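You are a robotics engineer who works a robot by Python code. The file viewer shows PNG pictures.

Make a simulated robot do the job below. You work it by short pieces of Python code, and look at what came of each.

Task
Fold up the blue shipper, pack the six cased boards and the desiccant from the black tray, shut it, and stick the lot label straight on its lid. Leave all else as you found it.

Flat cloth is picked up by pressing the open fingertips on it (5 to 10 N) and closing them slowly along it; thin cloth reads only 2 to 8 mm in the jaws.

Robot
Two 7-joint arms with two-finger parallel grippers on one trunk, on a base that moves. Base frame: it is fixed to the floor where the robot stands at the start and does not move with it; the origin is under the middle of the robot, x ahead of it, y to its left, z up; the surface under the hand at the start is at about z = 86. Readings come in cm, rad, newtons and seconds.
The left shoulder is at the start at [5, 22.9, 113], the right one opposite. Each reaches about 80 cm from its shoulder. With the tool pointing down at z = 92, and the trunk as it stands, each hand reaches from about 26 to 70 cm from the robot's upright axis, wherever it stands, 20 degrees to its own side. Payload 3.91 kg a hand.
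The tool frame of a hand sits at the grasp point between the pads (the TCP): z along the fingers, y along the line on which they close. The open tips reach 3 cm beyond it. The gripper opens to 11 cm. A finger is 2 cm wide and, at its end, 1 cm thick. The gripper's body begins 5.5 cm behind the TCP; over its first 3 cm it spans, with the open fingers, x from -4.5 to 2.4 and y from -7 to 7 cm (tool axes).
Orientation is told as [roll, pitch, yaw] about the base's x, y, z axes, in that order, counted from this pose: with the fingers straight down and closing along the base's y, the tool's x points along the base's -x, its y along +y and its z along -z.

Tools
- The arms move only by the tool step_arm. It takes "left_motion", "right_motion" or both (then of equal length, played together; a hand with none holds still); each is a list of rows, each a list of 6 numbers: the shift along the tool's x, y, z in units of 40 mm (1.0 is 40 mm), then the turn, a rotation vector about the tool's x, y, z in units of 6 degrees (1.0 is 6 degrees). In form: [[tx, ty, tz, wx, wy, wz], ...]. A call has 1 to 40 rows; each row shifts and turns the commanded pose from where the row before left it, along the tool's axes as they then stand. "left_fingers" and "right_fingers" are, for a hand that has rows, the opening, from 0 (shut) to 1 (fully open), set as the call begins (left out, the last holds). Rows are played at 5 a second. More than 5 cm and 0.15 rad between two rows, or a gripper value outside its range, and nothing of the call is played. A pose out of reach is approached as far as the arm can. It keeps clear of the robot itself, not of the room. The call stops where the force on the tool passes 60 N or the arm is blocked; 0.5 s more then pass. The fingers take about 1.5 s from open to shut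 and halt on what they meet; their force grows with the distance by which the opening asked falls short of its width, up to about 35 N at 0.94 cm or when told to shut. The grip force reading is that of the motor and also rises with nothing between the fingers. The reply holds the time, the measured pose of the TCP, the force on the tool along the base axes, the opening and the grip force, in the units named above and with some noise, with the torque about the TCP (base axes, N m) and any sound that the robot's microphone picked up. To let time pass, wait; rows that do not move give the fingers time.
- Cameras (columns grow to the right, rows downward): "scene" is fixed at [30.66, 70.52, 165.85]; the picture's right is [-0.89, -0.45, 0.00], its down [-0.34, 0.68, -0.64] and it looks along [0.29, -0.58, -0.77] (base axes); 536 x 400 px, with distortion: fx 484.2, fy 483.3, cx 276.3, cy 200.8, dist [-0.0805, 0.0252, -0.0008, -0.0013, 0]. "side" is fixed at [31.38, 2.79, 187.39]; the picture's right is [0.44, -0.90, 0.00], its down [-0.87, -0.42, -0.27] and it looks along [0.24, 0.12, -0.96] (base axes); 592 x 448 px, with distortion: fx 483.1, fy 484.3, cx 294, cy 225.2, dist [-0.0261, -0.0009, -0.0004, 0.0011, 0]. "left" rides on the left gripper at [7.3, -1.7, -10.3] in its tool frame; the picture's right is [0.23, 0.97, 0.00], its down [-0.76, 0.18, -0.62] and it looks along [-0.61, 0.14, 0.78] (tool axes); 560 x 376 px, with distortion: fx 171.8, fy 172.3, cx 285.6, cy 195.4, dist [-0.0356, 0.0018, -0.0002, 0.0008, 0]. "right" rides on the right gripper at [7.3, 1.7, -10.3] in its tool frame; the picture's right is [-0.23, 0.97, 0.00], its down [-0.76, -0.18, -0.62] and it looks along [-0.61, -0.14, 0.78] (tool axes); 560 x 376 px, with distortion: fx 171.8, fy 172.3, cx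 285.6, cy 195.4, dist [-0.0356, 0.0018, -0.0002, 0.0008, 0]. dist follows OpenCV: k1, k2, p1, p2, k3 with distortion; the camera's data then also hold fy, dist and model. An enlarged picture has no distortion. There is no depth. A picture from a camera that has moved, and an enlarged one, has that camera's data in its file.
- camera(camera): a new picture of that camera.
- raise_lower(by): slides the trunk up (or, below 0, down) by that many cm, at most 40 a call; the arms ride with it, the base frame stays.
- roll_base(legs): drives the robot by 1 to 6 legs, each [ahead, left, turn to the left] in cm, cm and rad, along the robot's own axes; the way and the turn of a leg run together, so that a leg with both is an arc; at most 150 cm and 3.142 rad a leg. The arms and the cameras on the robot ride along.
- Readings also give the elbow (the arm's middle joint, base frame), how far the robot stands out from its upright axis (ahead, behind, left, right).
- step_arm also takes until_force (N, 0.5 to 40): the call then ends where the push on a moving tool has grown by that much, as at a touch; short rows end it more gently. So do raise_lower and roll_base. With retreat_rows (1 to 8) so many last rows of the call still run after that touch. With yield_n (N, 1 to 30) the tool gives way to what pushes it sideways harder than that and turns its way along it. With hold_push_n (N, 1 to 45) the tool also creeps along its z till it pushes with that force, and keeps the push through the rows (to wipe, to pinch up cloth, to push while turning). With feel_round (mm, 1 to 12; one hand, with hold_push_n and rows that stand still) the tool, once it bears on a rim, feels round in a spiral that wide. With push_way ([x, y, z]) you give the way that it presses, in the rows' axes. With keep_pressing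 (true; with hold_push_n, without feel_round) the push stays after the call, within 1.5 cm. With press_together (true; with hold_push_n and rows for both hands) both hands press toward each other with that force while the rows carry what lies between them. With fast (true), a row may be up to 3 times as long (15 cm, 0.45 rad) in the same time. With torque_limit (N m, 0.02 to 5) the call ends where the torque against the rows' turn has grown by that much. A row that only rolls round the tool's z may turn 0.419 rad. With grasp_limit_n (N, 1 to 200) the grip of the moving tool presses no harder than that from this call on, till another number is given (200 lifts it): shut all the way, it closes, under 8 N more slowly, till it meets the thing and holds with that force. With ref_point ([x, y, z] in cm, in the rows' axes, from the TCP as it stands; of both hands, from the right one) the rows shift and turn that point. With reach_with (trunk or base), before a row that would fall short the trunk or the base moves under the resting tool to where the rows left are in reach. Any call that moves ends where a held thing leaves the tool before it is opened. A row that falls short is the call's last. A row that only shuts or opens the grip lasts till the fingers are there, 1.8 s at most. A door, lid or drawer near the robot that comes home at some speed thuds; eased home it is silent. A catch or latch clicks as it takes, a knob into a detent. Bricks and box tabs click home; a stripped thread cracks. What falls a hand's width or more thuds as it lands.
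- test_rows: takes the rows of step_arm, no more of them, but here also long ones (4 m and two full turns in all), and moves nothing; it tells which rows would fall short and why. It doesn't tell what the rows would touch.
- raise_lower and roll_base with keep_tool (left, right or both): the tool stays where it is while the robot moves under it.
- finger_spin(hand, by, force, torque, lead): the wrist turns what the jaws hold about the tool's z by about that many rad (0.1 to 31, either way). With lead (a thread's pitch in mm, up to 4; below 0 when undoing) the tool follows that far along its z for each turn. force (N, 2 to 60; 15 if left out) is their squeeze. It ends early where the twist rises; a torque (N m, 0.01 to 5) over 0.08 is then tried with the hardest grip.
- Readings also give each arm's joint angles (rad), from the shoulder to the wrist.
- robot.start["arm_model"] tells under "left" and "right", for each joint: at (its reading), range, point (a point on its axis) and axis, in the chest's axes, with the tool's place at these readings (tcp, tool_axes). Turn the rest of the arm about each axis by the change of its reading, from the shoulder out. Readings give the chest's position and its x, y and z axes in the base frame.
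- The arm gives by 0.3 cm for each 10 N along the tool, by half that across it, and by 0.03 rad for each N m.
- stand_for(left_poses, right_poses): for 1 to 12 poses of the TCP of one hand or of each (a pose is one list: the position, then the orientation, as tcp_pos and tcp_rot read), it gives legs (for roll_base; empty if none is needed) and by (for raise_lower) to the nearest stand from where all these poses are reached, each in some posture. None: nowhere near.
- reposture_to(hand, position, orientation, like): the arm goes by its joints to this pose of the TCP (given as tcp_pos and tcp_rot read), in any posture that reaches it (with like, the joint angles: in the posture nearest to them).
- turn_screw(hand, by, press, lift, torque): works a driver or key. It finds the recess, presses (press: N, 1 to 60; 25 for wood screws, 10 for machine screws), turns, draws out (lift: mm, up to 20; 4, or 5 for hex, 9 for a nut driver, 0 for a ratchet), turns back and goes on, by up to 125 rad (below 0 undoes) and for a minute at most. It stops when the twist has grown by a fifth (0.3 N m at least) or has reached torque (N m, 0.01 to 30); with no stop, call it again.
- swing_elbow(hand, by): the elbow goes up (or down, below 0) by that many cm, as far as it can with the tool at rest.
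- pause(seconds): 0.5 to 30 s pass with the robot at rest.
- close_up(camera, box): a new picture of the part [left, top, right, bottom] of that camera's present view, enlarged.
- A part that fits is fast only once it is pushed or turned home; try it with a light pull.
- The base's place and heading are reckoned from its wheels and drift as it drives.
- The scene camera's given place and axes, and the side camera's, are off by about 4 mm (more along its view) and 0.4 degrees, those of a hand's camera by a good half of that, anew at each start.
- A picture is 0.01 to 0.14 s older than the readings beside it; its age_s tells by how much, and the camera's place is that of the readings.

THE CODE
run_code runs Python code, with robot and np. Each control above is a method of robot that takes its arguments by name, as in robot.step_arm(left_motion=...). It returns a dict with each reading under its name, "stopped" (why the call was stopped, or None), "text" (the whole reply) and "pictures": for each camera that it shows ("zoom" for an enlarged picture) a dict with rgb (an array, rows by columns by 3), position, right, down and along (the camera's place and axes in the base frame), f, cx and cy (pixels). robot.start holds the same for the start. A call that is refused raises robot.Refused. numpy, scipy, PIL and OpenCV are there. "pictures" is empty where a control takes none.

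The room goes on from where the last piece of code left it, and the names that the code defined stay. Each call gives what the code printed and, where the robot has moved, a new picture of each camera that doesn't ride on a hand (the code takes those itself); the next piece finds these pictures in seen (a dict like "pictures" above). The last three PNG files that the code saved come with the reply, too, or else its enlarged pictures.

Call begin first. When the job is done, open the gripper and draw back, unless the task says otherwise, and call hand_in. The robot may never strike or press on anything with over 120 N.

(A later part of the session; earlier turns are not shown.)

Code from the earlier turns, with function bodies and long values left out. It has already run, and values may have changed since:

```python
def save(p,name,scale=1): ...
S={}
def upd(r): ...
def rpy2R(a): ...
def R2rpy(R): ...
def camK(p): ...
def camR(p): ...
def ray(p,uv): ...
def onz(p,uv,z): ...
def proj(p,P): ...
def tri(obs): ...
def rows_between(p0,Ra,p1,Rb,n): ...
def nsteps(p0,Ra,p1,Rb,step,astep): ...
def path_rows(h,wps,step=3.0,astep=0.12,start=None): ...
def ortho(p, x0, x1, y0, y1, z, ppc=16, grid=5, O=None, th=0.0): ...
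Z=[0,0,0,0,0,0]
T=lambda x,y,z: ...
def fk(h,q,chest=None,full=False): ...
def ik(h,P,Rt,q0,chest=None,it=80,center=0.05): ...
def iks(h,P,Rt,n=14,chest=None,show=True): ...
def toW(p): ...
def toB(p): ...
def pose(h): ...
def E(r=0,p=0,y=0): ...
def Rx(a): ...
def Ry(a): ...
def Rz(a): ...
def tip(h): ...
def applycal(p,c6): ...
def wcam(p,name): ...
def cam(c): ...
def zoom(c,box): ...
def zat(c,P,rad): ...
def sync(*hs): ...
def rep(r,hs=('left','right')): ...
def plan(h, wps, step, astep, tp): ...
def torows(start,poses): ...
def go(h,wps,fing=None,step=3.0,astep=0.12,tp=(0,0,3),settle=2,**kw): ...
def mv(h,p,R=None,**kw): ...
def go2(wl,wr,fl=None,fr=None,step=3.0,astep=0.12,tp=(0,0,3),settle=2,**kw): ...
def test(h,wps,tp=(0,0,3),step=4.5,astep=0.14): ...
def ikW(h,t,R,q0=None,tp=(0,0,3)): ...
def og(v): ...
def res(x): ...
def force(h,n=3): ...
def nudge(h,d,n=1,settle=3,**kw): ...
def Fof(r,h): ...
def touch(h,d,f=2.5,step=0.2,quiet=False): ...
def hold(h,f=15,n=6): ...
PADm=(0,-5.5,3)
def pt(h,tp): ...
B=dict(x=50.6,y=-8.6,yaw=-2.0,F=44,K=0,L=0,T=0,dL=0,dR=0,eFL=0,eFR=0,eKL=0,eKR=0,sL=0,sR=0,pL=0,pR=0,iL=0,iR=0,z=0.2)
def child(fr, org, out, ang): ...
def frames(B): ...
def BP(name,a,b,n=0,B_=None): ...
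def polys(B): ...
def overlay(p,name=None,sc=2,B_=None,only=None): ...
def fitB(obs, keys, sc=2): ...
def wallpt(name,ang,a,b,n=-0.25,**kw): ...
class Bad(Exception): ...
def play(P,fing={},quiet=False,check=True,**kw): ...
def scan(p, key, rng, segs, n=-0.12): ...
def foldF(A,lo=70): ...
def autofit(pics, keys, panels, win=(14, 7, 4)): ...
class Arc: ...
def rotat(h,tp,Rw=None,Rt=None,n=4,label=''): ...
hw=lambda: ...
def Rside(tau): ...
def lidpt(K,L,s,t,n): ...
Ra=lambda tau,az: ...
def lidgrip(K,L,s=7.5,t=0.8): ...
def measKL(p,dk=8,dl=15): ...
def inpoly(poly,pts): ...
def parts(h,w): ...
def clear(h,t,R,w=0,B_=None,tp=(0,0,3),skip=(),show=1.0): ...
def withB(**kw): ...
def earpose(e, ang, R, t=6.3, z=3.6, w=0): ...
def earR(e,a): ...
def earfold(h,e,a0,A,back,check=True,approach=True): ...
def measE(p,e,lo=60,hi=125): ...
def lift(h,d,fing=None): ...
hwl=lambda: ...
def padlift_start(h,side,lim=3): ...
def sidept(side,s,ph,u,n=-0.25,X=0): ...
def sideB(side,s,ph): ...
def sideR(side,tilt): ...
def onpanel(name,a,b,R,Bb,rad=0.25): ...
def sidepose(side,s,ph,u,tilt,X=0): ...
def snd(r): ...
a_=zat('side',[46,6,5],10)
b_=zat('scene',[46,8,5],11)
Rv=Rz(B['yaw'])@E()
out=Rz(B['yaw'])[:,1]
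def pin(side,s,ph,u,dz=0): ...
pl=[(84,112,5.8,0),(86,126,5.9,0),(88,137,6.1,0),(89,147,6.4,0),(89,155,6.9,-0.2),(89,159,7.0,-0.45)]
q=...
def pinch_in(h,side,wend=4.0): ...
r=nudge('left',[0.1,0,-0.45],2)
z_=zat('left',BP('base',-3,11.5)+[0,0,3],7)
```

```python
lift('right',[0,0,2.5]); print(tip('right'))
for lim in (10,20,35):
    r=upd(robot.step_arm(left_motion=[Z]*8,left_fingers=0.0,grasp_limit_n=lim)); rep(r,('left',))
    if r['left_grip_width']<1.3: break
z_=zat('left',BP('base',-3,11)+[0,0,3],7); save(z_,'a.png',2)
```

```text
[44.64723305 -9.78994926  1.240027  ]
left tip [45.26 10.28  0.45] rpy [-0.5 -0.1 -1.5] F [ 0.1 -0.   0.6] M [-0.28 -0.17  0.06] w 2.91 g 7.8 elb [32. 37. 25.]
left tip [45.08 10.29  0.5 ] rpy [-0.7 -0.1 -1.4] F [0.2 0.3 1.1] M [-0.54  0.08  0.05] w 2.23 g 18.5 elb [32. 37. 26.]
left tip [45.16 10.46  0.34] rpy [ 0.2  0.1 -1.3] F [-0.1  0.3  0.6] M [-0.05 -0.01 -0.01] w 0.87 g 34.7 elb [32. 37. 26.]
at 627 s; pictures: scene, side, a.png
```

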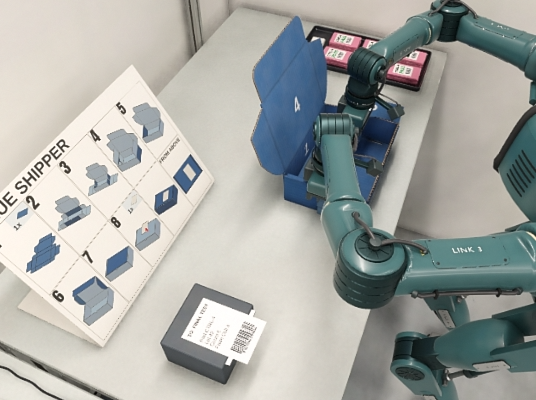

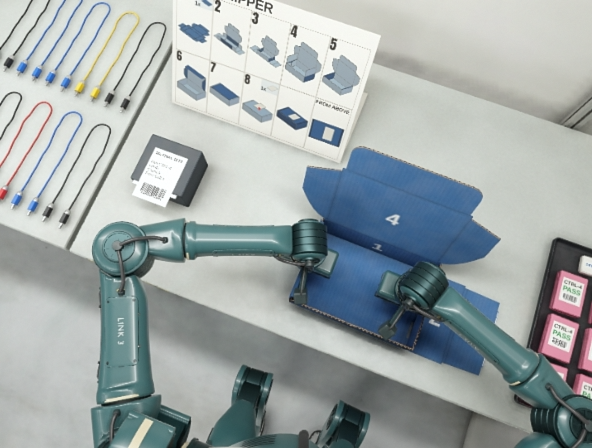

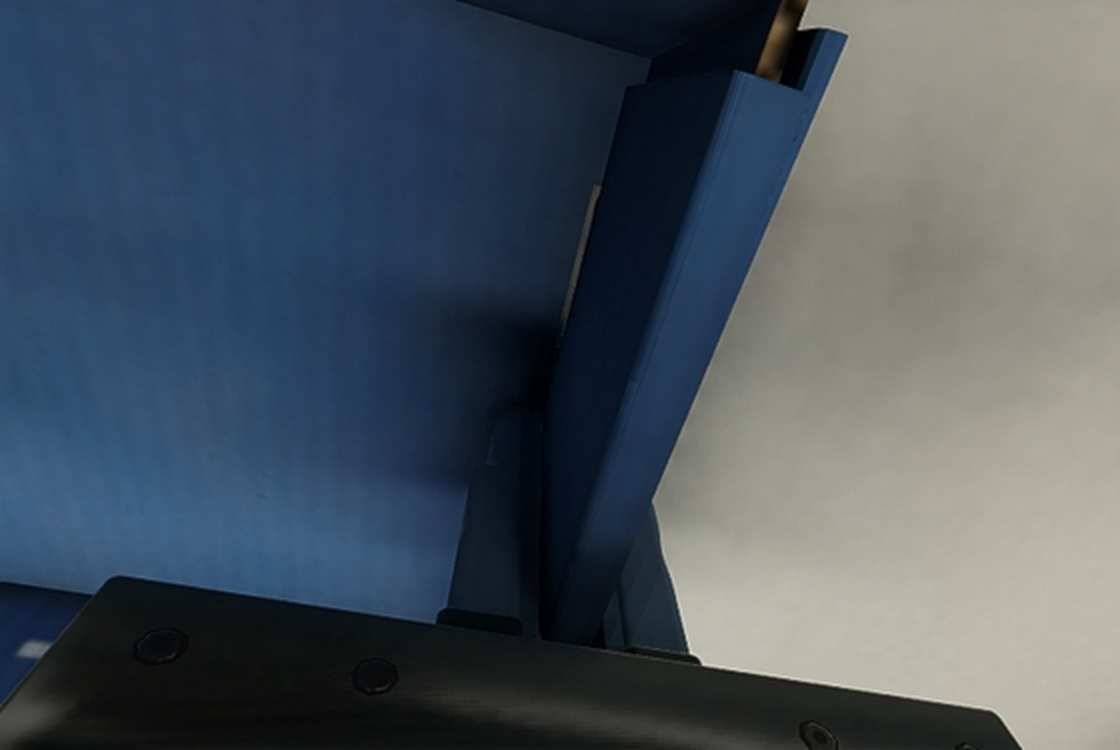

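```python
print(r['text'][-700:])
r=upd(robot.step_arm(left_motion=[Z]*6,left_fingers=0.36,grasp_limit_n=200)); rep(r,('left',))
z_=zat('left',BP('base',-3,10.5)+[0,0,3],7); save(z_,'a.png',2); save(zoom('right',[400,0,560,260]),'b.png',2)
```

```text
.463, -1.977]
left_elbow: [34.83, 34.82, 111.63]
right_tcp_pos: [51.34, -11.06, 90.29]
right_tcp_rot: [0.003, 0.003, 0.047]
right_ft_force: [0.0, 0.7, -0.2]
right_mean force: [-0.27, 0.05, -0.05]
right_moment: [0.03, 0.03, -0.01]
right_grip_width: 3.29
right_grip_force: 0.1
right_joint angles: [1.471, 0.552, -1.485, 1.763, -1.646, 1.62, -1.888]
right_elbow: [41.6, -39.58, 108.19]
left joints allow a turn about the tool's z of: [0.873, -4.887]
trunk travel left (down, up): [-32.6, 17.7]
robot x, y, heading: [6.19, -5.19, 0.101]
stands out: [50.0, 29.5, 43.1, 43.4]
chest position: [5.74, -5.19, 110.63]
chest axes: [[0.9955, 0.0944, 0.0], [-0.0944, 0.9955, 0.0], [0.0, 0.0, 1.0]]
stops so far: 1
left tip [45.16 10.45  0.34] rpy [ 0.2  0.1 -1.4] F [-0.   0.1 -0.1] M [ 0.03 -0.03  0.03] w 3.97 g 0.1 elb [32. 37. 26.]
  !! heard: click, click
at 629 s; pictures: scene, side, a.png, b.png
```

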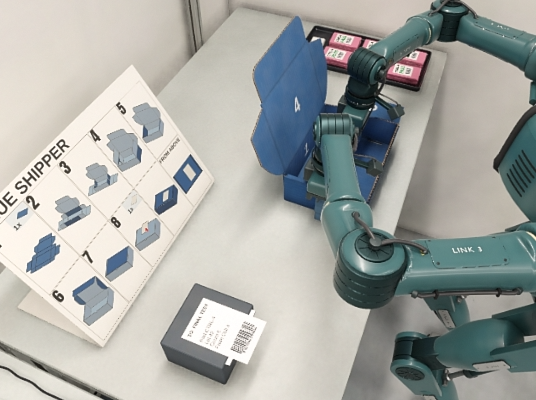

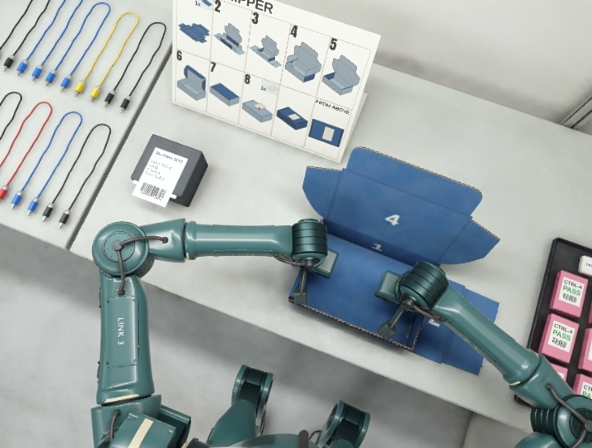

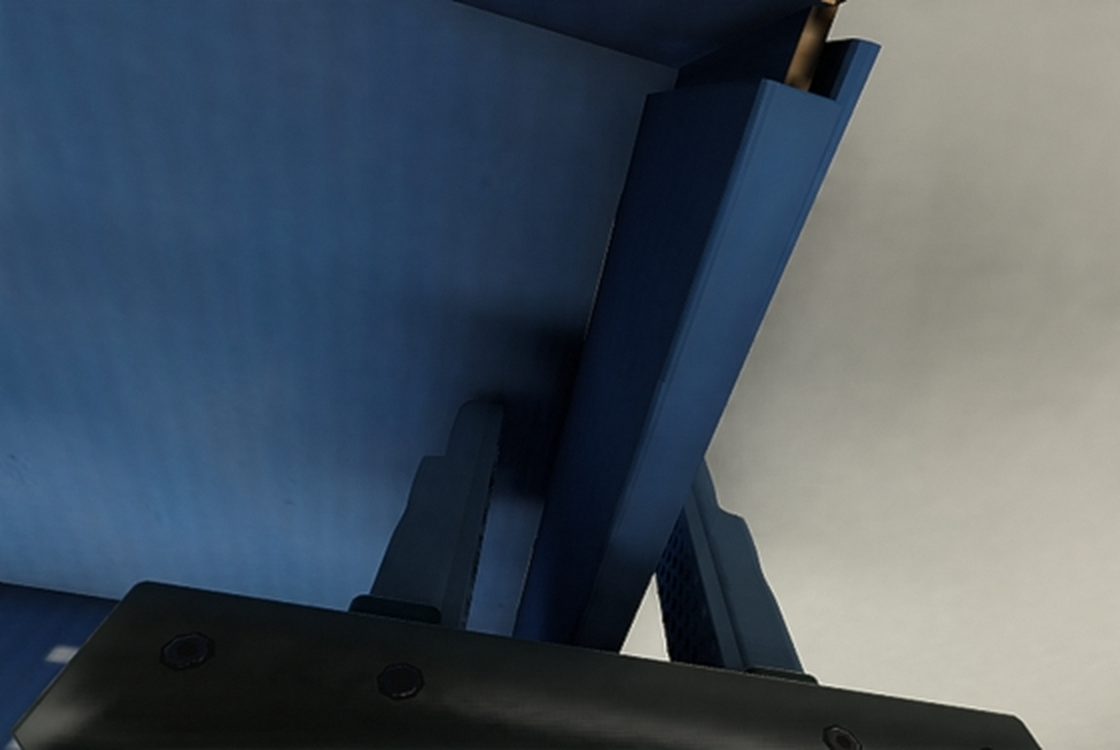

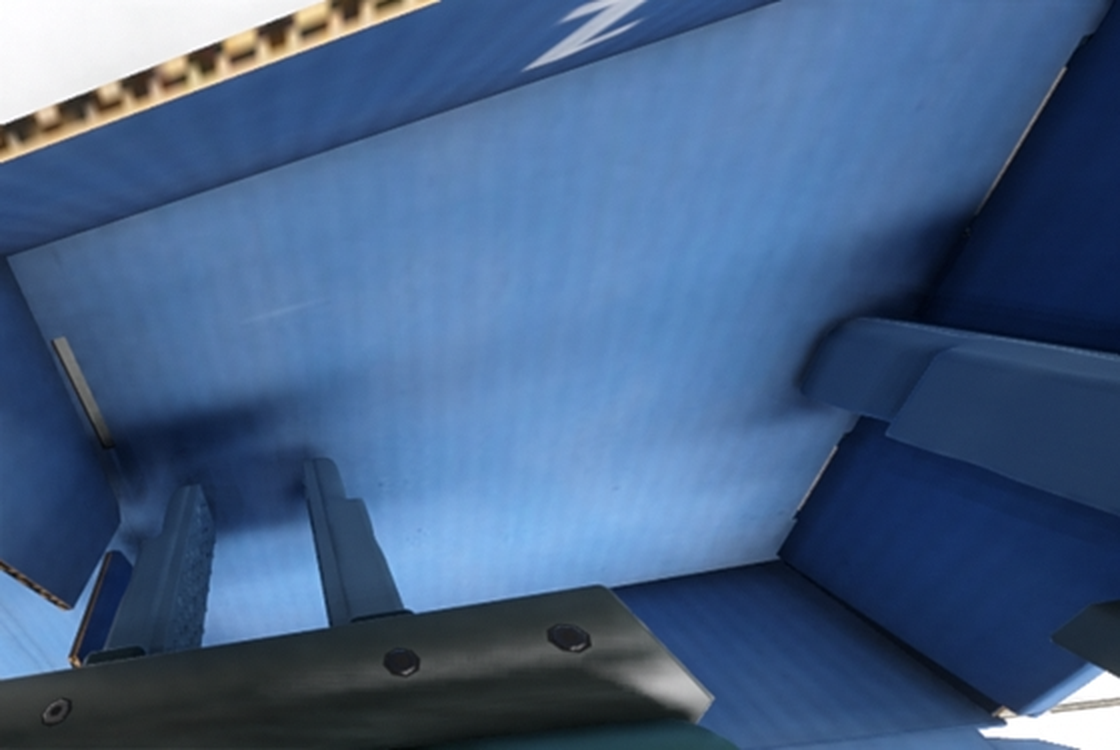

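```python
B.update(sL=90,pL=90,iL=90,y=B['y']-1.1,K=89,F=89,eFL=90,eKL=90)
r=go2([(tip('left')+[0,0,11],None),([44,24,14],None)],[(tip('right')+[0,0,10],None),([44,-34,13],Rz(B['yaw'])@E())],None,None); sync()
a_=zat('side',[46,-6,3],20); autofit([a_],['x','y','yaw'],['iR','slot1','slot3'],win=(10,6,3))
scan(a_,'F',np.arange(80,100,0.5),[('F',(7.3,-12),(7.3,-1.5)),('F',(7.3,2),(7.3,11))])
for e in('eFR','eKR'): measE(a_,e,70,105)
overlay(a_,'a.png')
Rb=Rz(B['yaw'])@E(); hp=BP('base',0,7.0)
print(clear('left',hp,Rb,3.3,skip=('base',),show=1.5))
r=go('left',[(hp+[0,0,12],Rb),(hp+[0,0,1],Rb)],fing=0.3)
r=touch('left',[0,0,-1.5],3); r=hold('left',25,6)
r=mv('right',[44,-26,8],Rb,fing=1.0)
A_,out=padlift_start('right','R',3)
for a in (3,7,11,15,19,23,27,31):
    F=A_.step(a,None); print('   w',S['right_grip_width'])
    if F@out<0.6: break
save(zat('right',pt('right',(0,-hw(),3)),7),'b.png',2)
```

```text
left tip [44.02 23.98 13.91] rpy [ 0.1  0.  -1.3] F [-0.4  0.4  0. ] M [-0.01  0.01 -0.02] w 3.97 g 0.1 elb [25. 46. 31.]
right tip [ 43.75 -33.66  13.22] rpy [-0.1 -0.2 -1.2] F [ 0.3 -0.2  0.1] M [ 0.04 -0.01  0.01] w 3.29 g 0.1 elb [ 20. -50.  26.]
{'x': 44.91, 'y': -2.1, 'yaw': -1.43} n 52 med px 0.31
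F 88.0 score 32.6
eFR 90.5 score 28.6
eKR 84.5 score 33.9
[(0.8, 'body', 'pL'), (0.9, 'body', 'iL'), (0.9, 'body', 'sL'), (1.3, 'car+', 'iL'), (1.4, 'car+', 'pL')]
left tip [44.72  4.91  1.2 ] rpy [ 0.1  0.1 -1.4] F [ 0.6  0.3 -0.3] M [-0.   -0.02  0.01] w 3.27 g 0.1 elb [34. 33. 27.]
left tip [44.89  5.    0.27] rpy [ 0.1  0.1 -1.3] F [-0.   0.7  0.6] M [-0.01  0.   -0.01] w 3.27 g 0.1 elb [34. 33. 26.]
  !! stopped in row 8 (left hand): the force on the tool changed by as much as was asked; the commanded pose now lies on the row's line, as far along as the tool got
left tip [44.91  4.96  0.25] rpy [ 0.  -0.2 -1.3] F [-2.9  3.7 19.7] M [ 0.12  0.18 -0.02] w 3.24 g 0.1 elb [34. 32. 26.]
right tip [ 44.06 -26.02   8.04] rpy [-0.1 -0.2 -1.3] F [ 0. -0. -0.] M [0.01 0.02 0.01] w 10.99 g 0.0 elb [ 24. -47.  25.]
right tip [ 44.33 -25.44   1.05] rpy [ 2.7  0.2 -1.3] F [ 0.3 -0.1 -0. ] M [ 0.    0.02 -0.03] w 10.99 g 0.0 elb [ 23. -48.  23.]
right tip [ 44.55 -25.32   0.23] rpy [ 2.7  0.2 -1.2] F [-0.2 -0.2 -0.2] M [-0.   -0.02  0.01] w 10.99 g 0.1 elb [ 23. -47.  22.]
  !! stopped in row 10 (right hand): the force on the tool changed by as much as was asked; the commanded pose now lies on the row's line, as far along as the tool got
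[ 44.43693614 -30.81215147  -0.0250773 ]
[-0.   0.1 -0.2]
[-0.2  1.5  2.2]
right tip [ 44.41 -25.42   0.15] rpy [ 2.6  0.  -1.5] F [-0.2 -3.   1.4] M [-0.18 -0.02 -0.02] w 9.03 g 1.3 elb [ 23. -47.  22.]
3 [ 44.31 -30.16   0.72] [ 0.  -5.4  0.3] rad 5.4 tang 0.0 r 15.03
   w 8.65
7 [ 44.28 -30.13   1.85] [-0.8 -6.5  0.5] rad 6.6 tang 0.4 r 15.03
   w 8.66
11 [ 44.37 -29.71   2.76] [ 0.7 -5.9  1.3] rad 6.0 tang -0.2 r 15.03
   w 8.65
15 [ 44.44 -29.55   3.93] [ 1.2 -4.9  1.2] rad 5.1 tang 0.1 r 15.03
   w 8.61
19 [ 44.31 -28.99   4.99] [-0.2 -0.1  0.1] rad 0.1 tang -0.1 r 15.03
   w 7.67
at 659 s; pictures: scene, side, a.png, b.png
```

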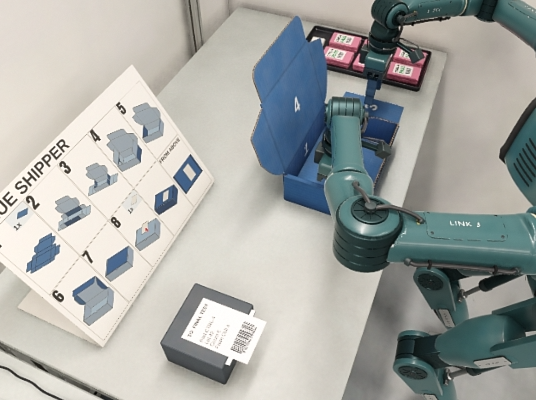

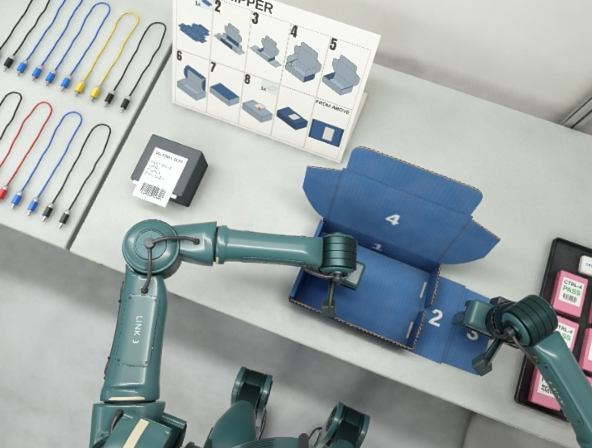

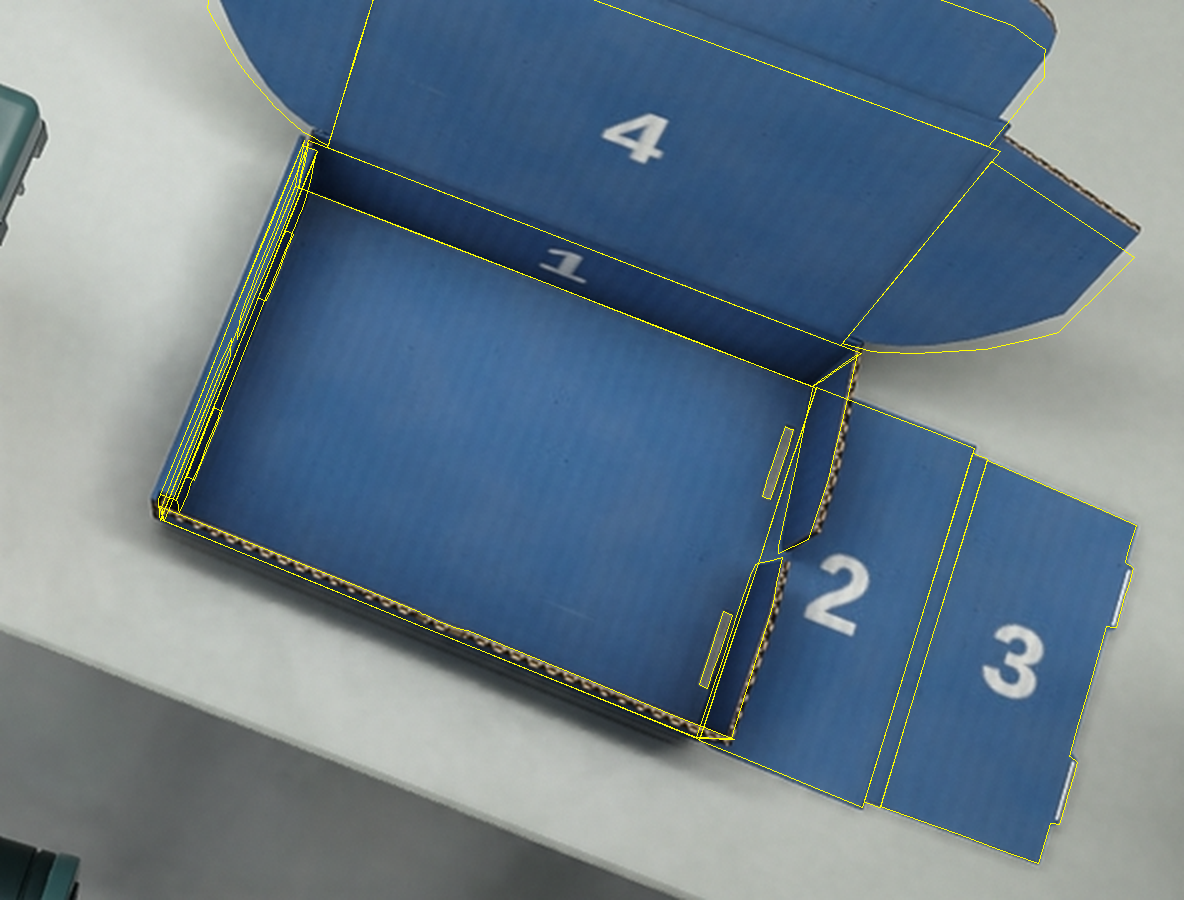

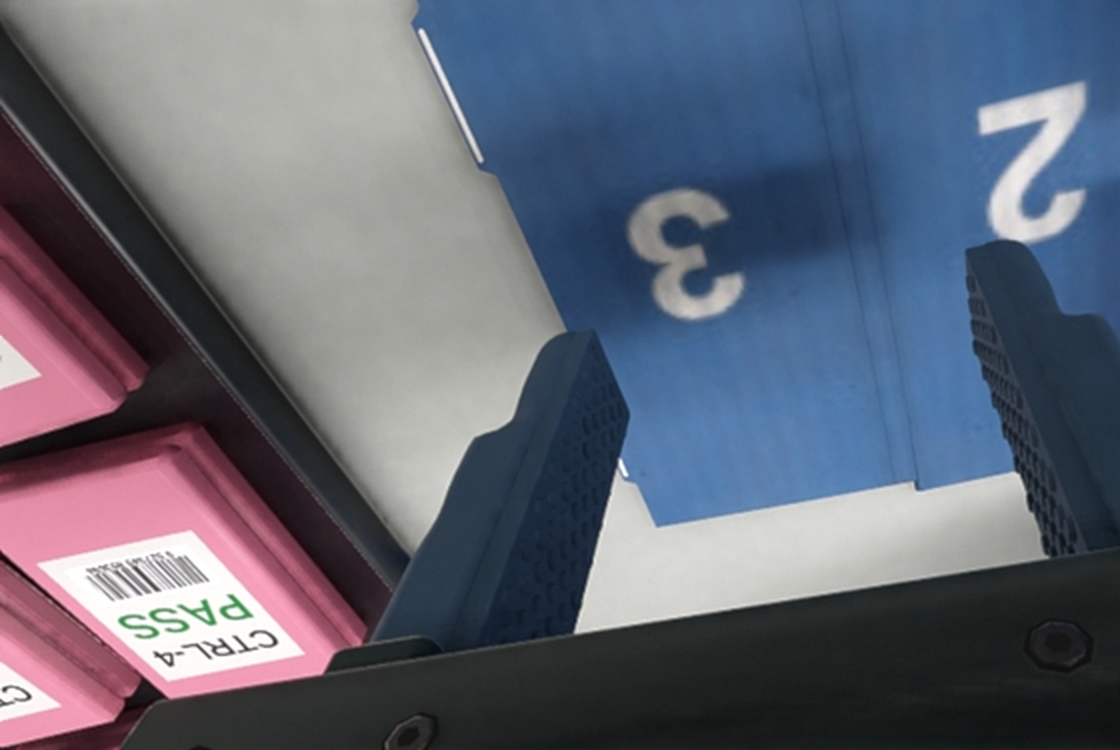

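```python
r=upd(robot.step_arm(right_motion=[Z]*8,right_fingers=1.0,grasp_limit_n=200)); sync('right')
def padlift_start(h,side,lim=3,down=2.0):
    s=1 if side=='L' else -1; tp=(0,5.5*s,3)
    cp=BP('i'+side,7.0,0); cp[2]=0.2; out=s*Rz(B['yaw'])[:,1]; Rl=Rz(B['yaw'])@Rx(-2.5*s)@E()
    r=go(h,[(cp+out*0.8+[0,0,2.5],Rl),(cp+out*0.8+[0,0,0.7],Rl)],tp=tp,fing=1.0,settle=4)
    save(zat(h,pt(h,tp),5),'a.png',2)
    r=touch(h,[0,0,-1.4],2.5,step=0.15); print(pt(h,tp))
    for i in range(4):
        r=nudge(h,[0,0,-0.04]); F=Fof(r,h); print(F.round(1))
        if F[2]>0.6: break
    for i in range(4):
        r=upd(robot.step_arm(**{h+'_motion':[Z]*5,h+'_fingers':0.0},grasp_limit_n=lim)); rep(r,(h,))
        if Fof(r,h)@out>2.5 and r[h+'_grip_width']<10.2: break
    for i in range(4):
        if Fof(r,h)[2]>down: break
        r=nudge(h,[0,0,-0.06]); print(Fof(r,h).round(1))
    return Arc(h,(0,s*S[h+'_grip_width']/2,3),BP('base',0,12.7*s),out),out
A_,out=padlift_start('right','R',3,3.0)
A_.r+=0.1
for a in (3,7,11,15,19,23,27,31):
    F=A_.step(a,None); print('   w',S['right_grip_width'])
    if F@out<0.6: break
save(zat('right',pt('right',(0,-hw(),3)),7),'b.png',2)
```

```text
right tip [ 44.32 -25.28   1.07] rpy [ 2.6  0.2 -1.5] F [ 0.2 -0.3 -0.4] M [-0.   -0.02 -0.01] w 11.02 g 0.1 elb [ 23. -47.  22.]
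right tip [ 44.3  -25.18   0.14] rpy [ 2.6  0.2 -1.5] F [-0.4  0.8  0.3] M [-0.01  0.03  0.  ] w 11.02 g 0.1 elb [ 23. -47.  22.]
  !! stopped in row 7 (right hand): the force on the tool changed by as much as was asked; the commanded pose now lies on the row's line, as far along as the tool got
[ 44.15159675 -30.67164291  -0.10972272]
[ 0.2 -0.3 -0. ]
[-0.3  1.   1.7]
right tip [ 44.32 -25.71   0.2 ] rpy [ 1.7  0.6 -1.7] F [-1.  -5.1  0.7] M [-0.27  0.01 -0.02] w 8.7 g 3.5 elb [ 23. -48.  22.]
[-1.3 -7.6  0.6]
[-2.5 -6.1  3.3]
3 [ 44.25 -30.05   0.65] [-2.2 -5.3  0.4] rad 5.4 tang -0.1 r 14.81
   w 8.67
7 [ 44.1  -29.86   1.75] [-1.9 -5.5 -0.1] rad 5.5 tang 0.7 r 14.81
   w 8.67
11 [ 44.18 -29.71   2.72] [-1.7 -4.4  1. ] rad 4.5 tang -0.1 r 14.81
   w 8.64
15 [ 44.19 -29.31   3.63] [-0.3 -0.7  0.3] rad 0.8 tang -0.1 r 14.81
   w 7.36
19 [ 44.14 -28.83   4.68] [-0.3 -0.1  0.1] rad 0.1 tang -0.0 r 14.81
   w 4.68
at 685 s; pictures: scene, side, a.png, b.png
```

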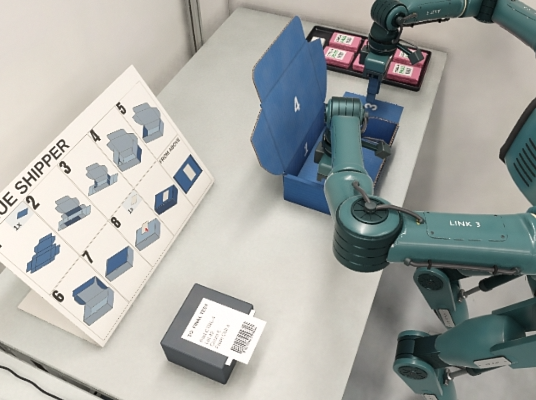

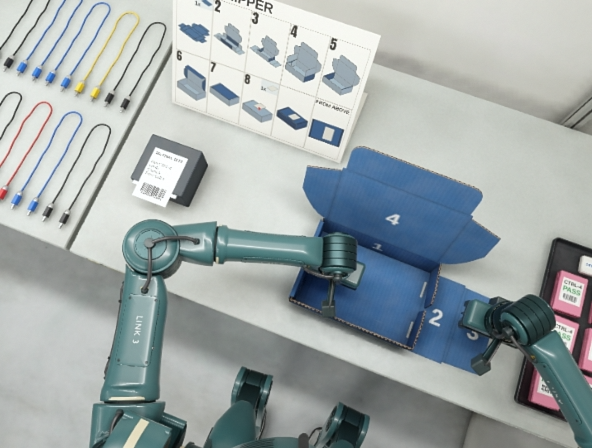

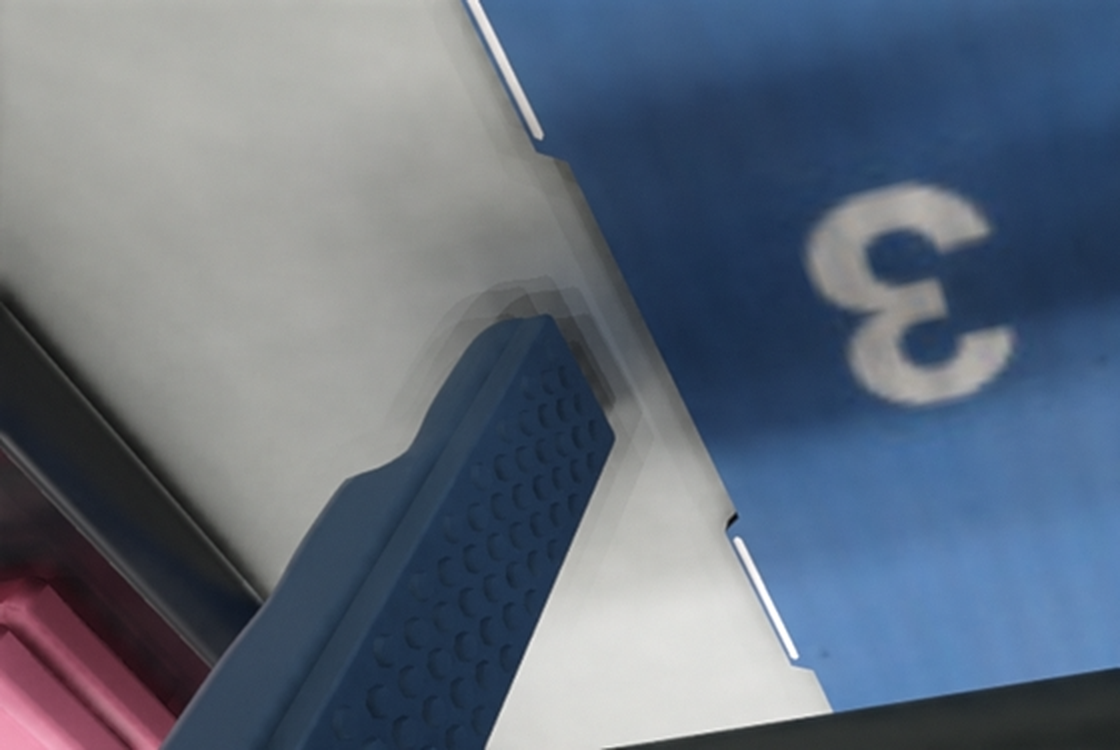

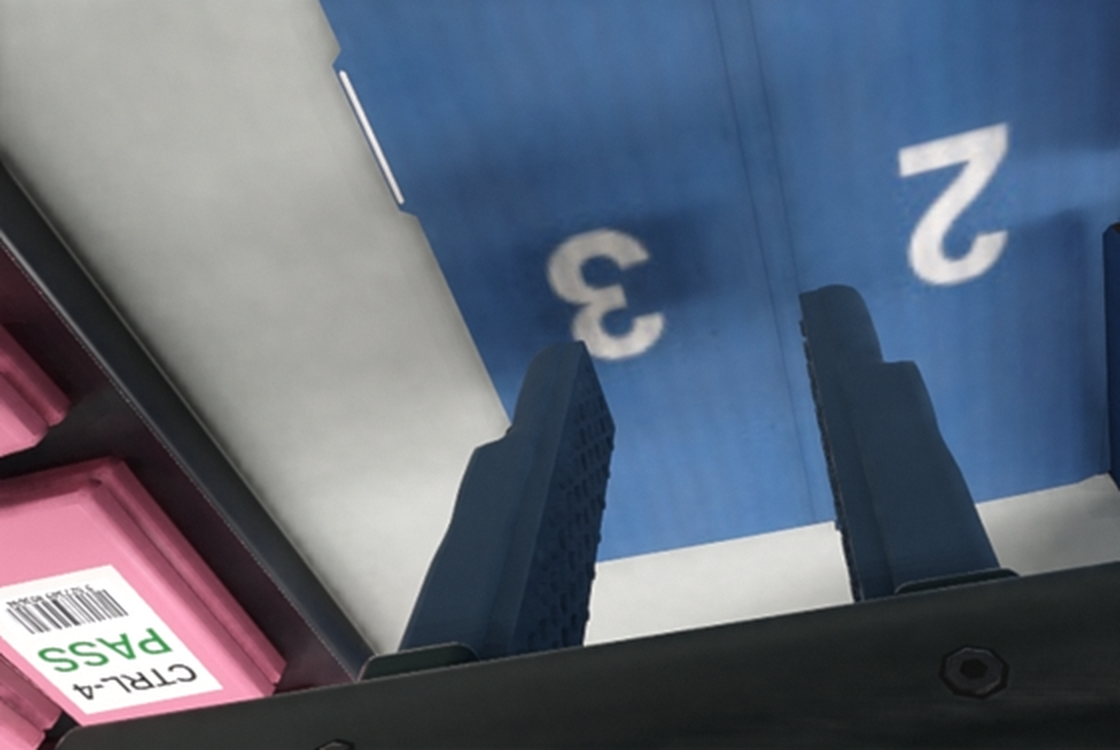

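```python
r=upd(robot.step_arm(right_motion=[Z]*8,right_fingers=1.0,grasp_limit_n=200)); sync('right')
lift('left',[0,0,3]); r=mv('left',tip('left')+[0,0,9],None); r=mv('right',[44,-34,12],Rb)
r=mv('left',[44,22,14],None)
a_=zat('side',[46,-6,3],20); autofit([a_],['x','y','yaw'],['iR','slot1','slot3'],win=(10,6,3))
Rb=Rz(B['yaw'])@E(); gp=BP('base',0,12.45)
r=go('left',[(gp+[0,0,12],Rb),(gp+[0,0,2.3],Rb)],fing=0.35)
r=upd(robot.step_arm(left_motion=[Z]*8,left_fingers=0.0,grasp_limit_n=18)); rep(r,('left',))
r=mv('left',tip('left')+[0,0,3.0],None,step=0.6,settle=4)
B['z']=3.2
b_=zat('scene',[45,-12,3],18); overlay(b_,'b.png'); overlay(cam('right'),'a.png');
```

```text
left tip [44.92  4.87 10.95] rpy [ 0.1  0.  -1.8] F [-0.2 -0.   0.7] M [-0.   -0.01 -0.02] w 3.28 g 0.0 elb [34. 33. 32.]
right tip [ 43.99 -33.79  12.02] rpy [-0.3  0.2 -1.2] F [-0.1 -0.3  0.2] M [ 0.    0.03 -0.02] w 11.0 g 0.0 elb [ 20. -50.  26.]
left tip [43.86 21.94 13.77] rpy [ 0.1  0.1 -2. ] F [-0.3  0.6  0.2] M [0.   0.   0.03] w 3.28 g 0.1 elb [26. 45. 32.]
{'x': 45.0, 'y': -2.13, 'yaw': -1.47} n 56 med px 0.40
left tip [45.25 10.26  2.27] rpy [ 0.1  0.2 -1.4] F [-0.1 -0.1 -0.3] M [-0.01  0.03  0.03] w 3.87 g 0.0 elb [32. 37. 27.]
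left tip [45.25 10.26  2.28] rpy [ 0.   0.2 -1.4] F [-0.   0.2 -0. ] M [-0.   -0.01  0.05] w 0.89 g 18.7 elb [32. 37. 27.]
left tip [44.98 10.14  5.28] rpy [ 0.   0.2 -1.4] F [ 0.2 -0.1 -1.1] M [0.12 0.01 0.02] w 0.89 g 18.6 elb [32. 37. 29.]
at 704 s; pictures: scene, side, b.png, a.png
```

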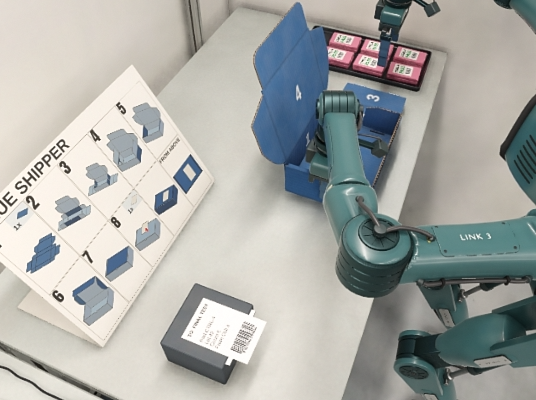

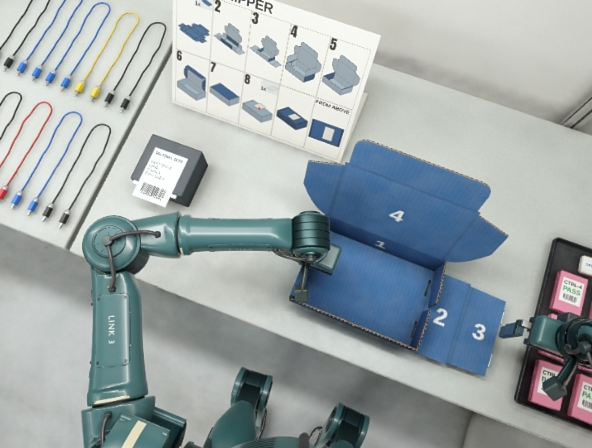

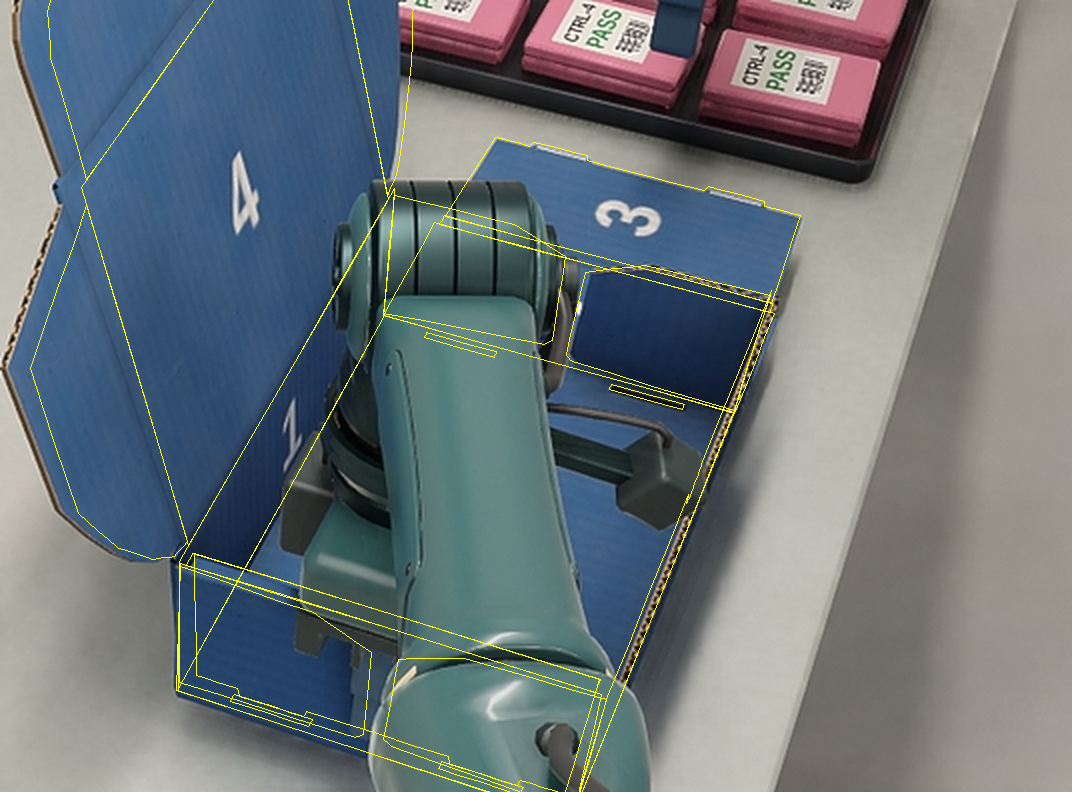

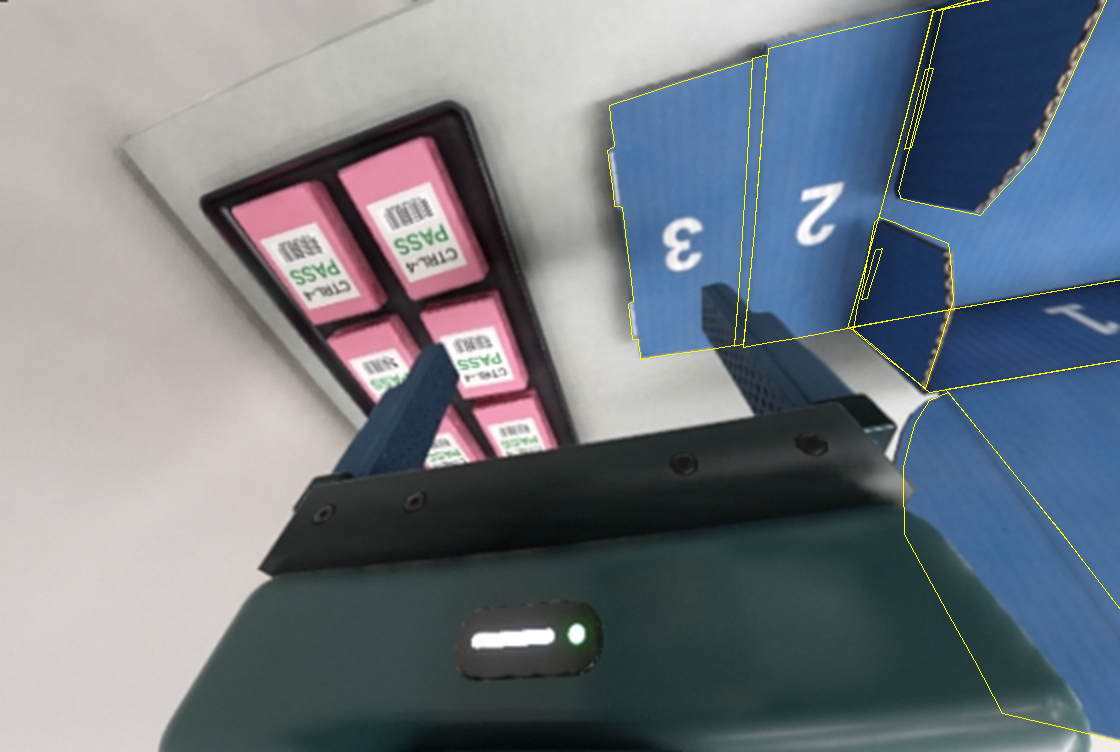

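```python
def sideR(side,tilt):
    s=1 if side=='L' else -1
    return Rz(B['yaw'])@Rx(-s*tilt)@E(0,0,-90)
out=-Rz(B['yaw'])[:,1]; R=sideR('R',45)
B['x']-=0.2; B['y']-=0.1
e0=BP('iR',7,0); p0=e0.copy(); p0[2]=1.2
r=go('right',[([44,-32,11],Rz(B['yaw'])@E(0,0,-90)),(p0+out*2.5+[0,0,5],R),(p0+out*1.5+[0,0,0.8],R),(p0+out*0.5,R),(p0-out*0.9,R)],fing=0.0,step=2)
save(zat('right',tip('right'),6),'a.png',2)
r=go('right',[(p0-out*1.8+[0,0,1.5],R)],step=0.5)
r=touch('left',[0,0,-3.5],3,step=0.3); r=nudge('left',[0,0,-0.08]); rep(r)
B['z']=0.2
save(zat('right',tip('right'),8),'b.png',2)
```

```text
right tip [ 44.15 -29.25   1.19] rpy [ -0.4  44.8 -91.3] F [ 0.  -2.2 -0.1] M [0.02 0.02 0.02] w 0.01 g 27.3 elb [ 15. -52.  22.]
right tip [ 44.27 -28.53   2.83] rpy [ -0.3  44.6 -91.5] F [-0.2 -4.3  0.5] M [ 0.02  0.04 -0.03] w 0.01 g 27.4 elb [ 15. -52.  23.]
left tip [45.02 10.15  2.36] rpy [-0.4  0.1 -1.4] F [-0.5  0.1  0.3] M [-0.15  0.11 -0.02] w 0.89 g 18.8 elb [32. 37. 27.]
  !! stopped in row 12 (left hand): the force on the tool changed by as much as was asked; the commanded pose now lies on the row's line, as far along as the tool got
left tip [45.02 10.15  2.35] rpy [-0.4  0.1 -1.4] F [-0.1  0.1  0.1] M [-0.1   0.08  0.  ] w 0.89 g 19.2 elb [32. 37. 28.]
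right tip [ 44.01 -28.23   2.63] rpy [ -0.5  44.7 -91.4] F [ 0.2  0.2 -0.6] M [ 0.    0.03 -0.01] w 0.01 g 27.5 elb [ 15. -52.  22.]
at 715 s; pictures: scene, side, a.png, b.png
```

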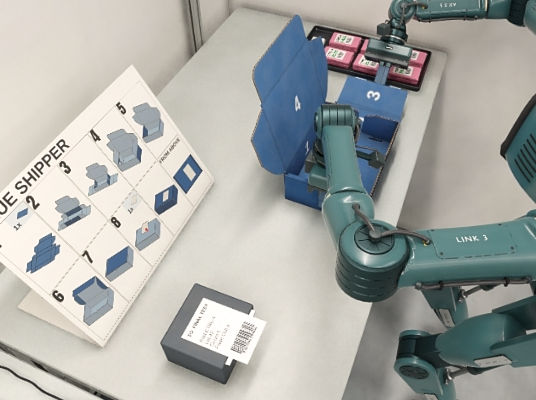

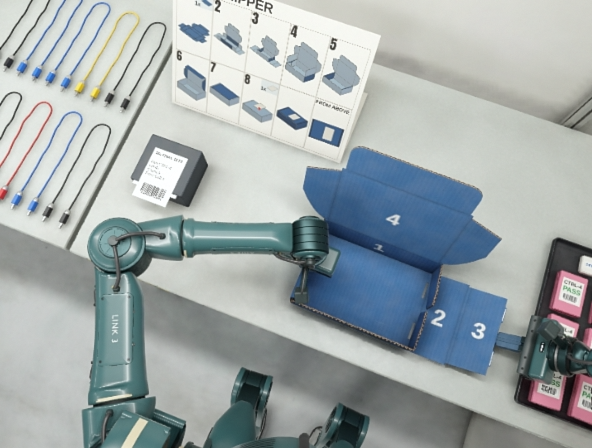

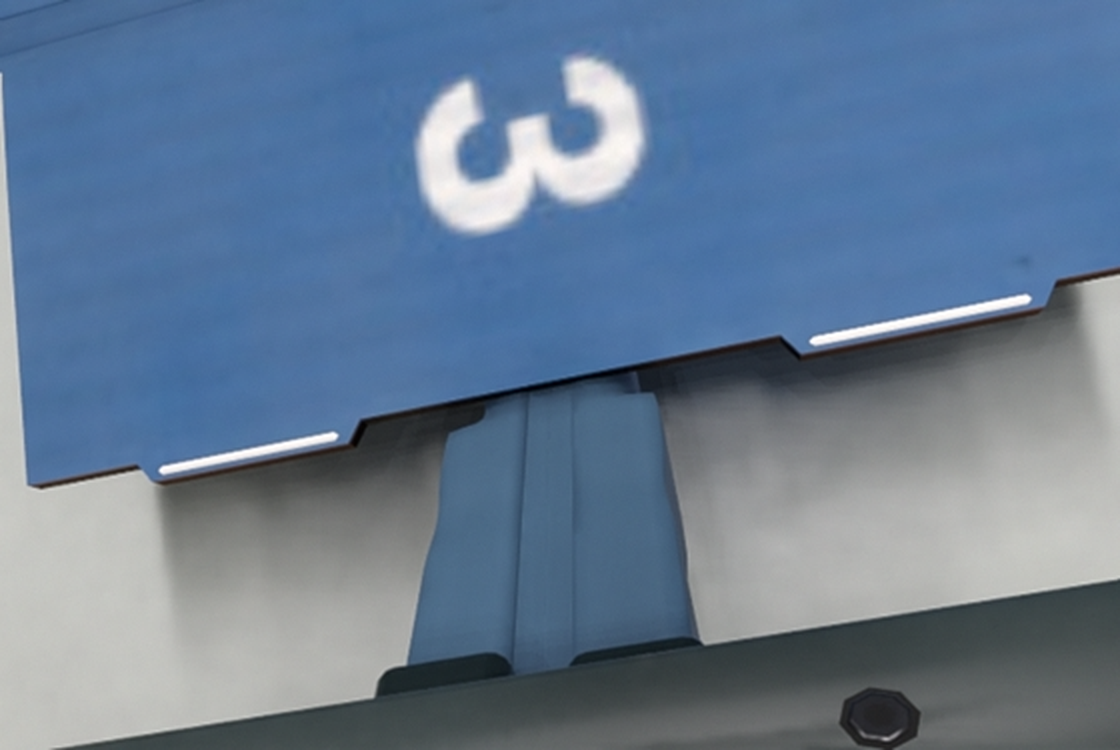

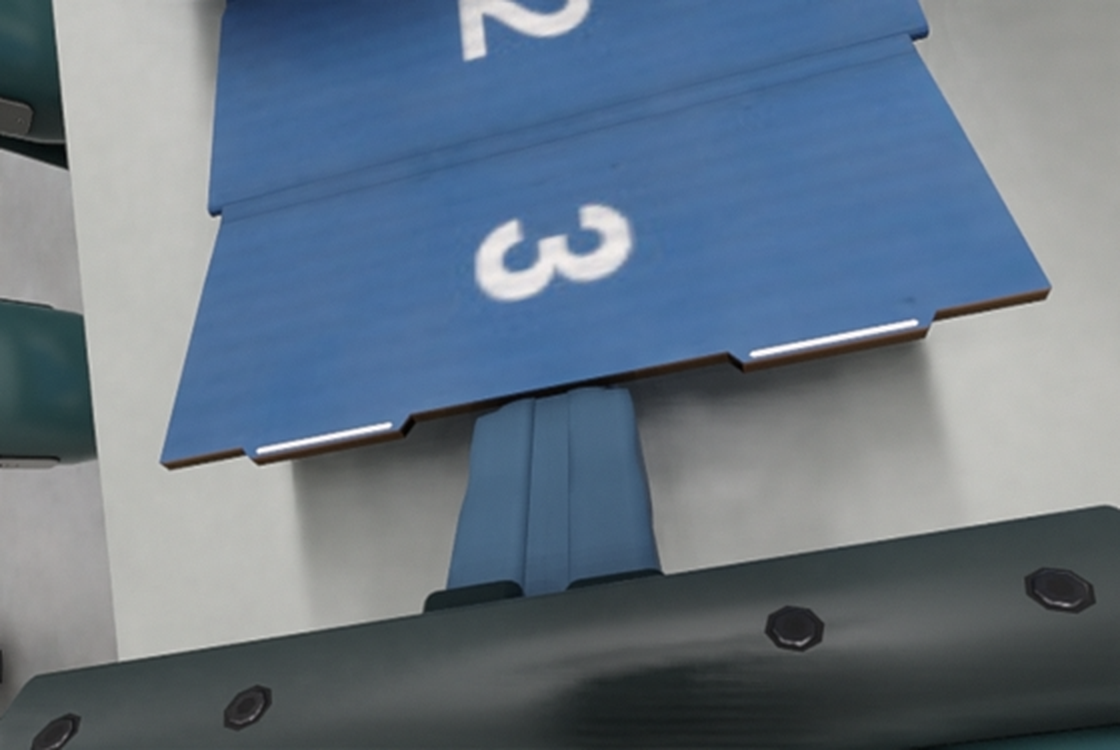

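```python
B['L']=-17
plan1=[(15,20,5.3,45),(25,25,5,45),(35,28,4.2,45),(48,30,3,45),(60,30,2.3,45),(75,30,2,45),(84,30,2,45),(91,30,2,45)]
for q in plan1:
    c=clear('right',*sidepose('R',*q),0,sideB('R',q[0],q[1]),skip=('iR',),show=0.5)
    if c: print(q,c)
for q in plan1:
    r=go('right',[sidepose('R',*q)],step=0.5,settle=3,quiet=True); F=Fof(r,'right'); print(q,tip('right').round(2),F.round(1),toW(r['right_elbow']).round(0))
    if np.linalg.norm(F)>7: break
B.update(sideB('R',q[0],q[1]))
a_=zat('side',[46,-10,6],13); overlay(a_,'c.png'); overlay(cam('right'),'a.png');
```

```text
(15, 20, 5.3, 45) [ 44.09 -27.83   4.47] [-0.3 -0.4 -1. ] [ 15. -52.  23.]
(25, 25, 5, 45) [ 43.97 -26.19   6.75] [ 0.  -1.  -0.5] [ 15. -52.  23.]
(35, 28, 4.2, 45) [ 44.06 -24.44   8.14] [ 0.2 -1.3 -0.3] [ 16. -51.  23.]
(48, 30, 3, 45) [ 44.28 -21.73   9.07] [-0.3 -1.1 -0.5] [ 17. -51.  23.]
(60, 30, 2.3, 45) [ 44.22 -19.64   9.54] [ 0.1 -1.3 -0.2] [ 18. -50.  23.]
(75, 30, 2, 45) [ 44.3  -16.84  10.11] [-0.2 -1.1 -0.4] [ 20. -49.  22.]
(84, 30, 2, 45) [ 44.35 -15.28  10.32] [-0.  -2.  -0.6] [ 21. -49.  22.]
(91, 30, 2, 45) [ 44.27 -14.04  10.2 ] [ 0.4 -4.6 -0.2] [ 21. -49.  22.]
at 728 s; pictures: scene, side, c.png, a.png
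```

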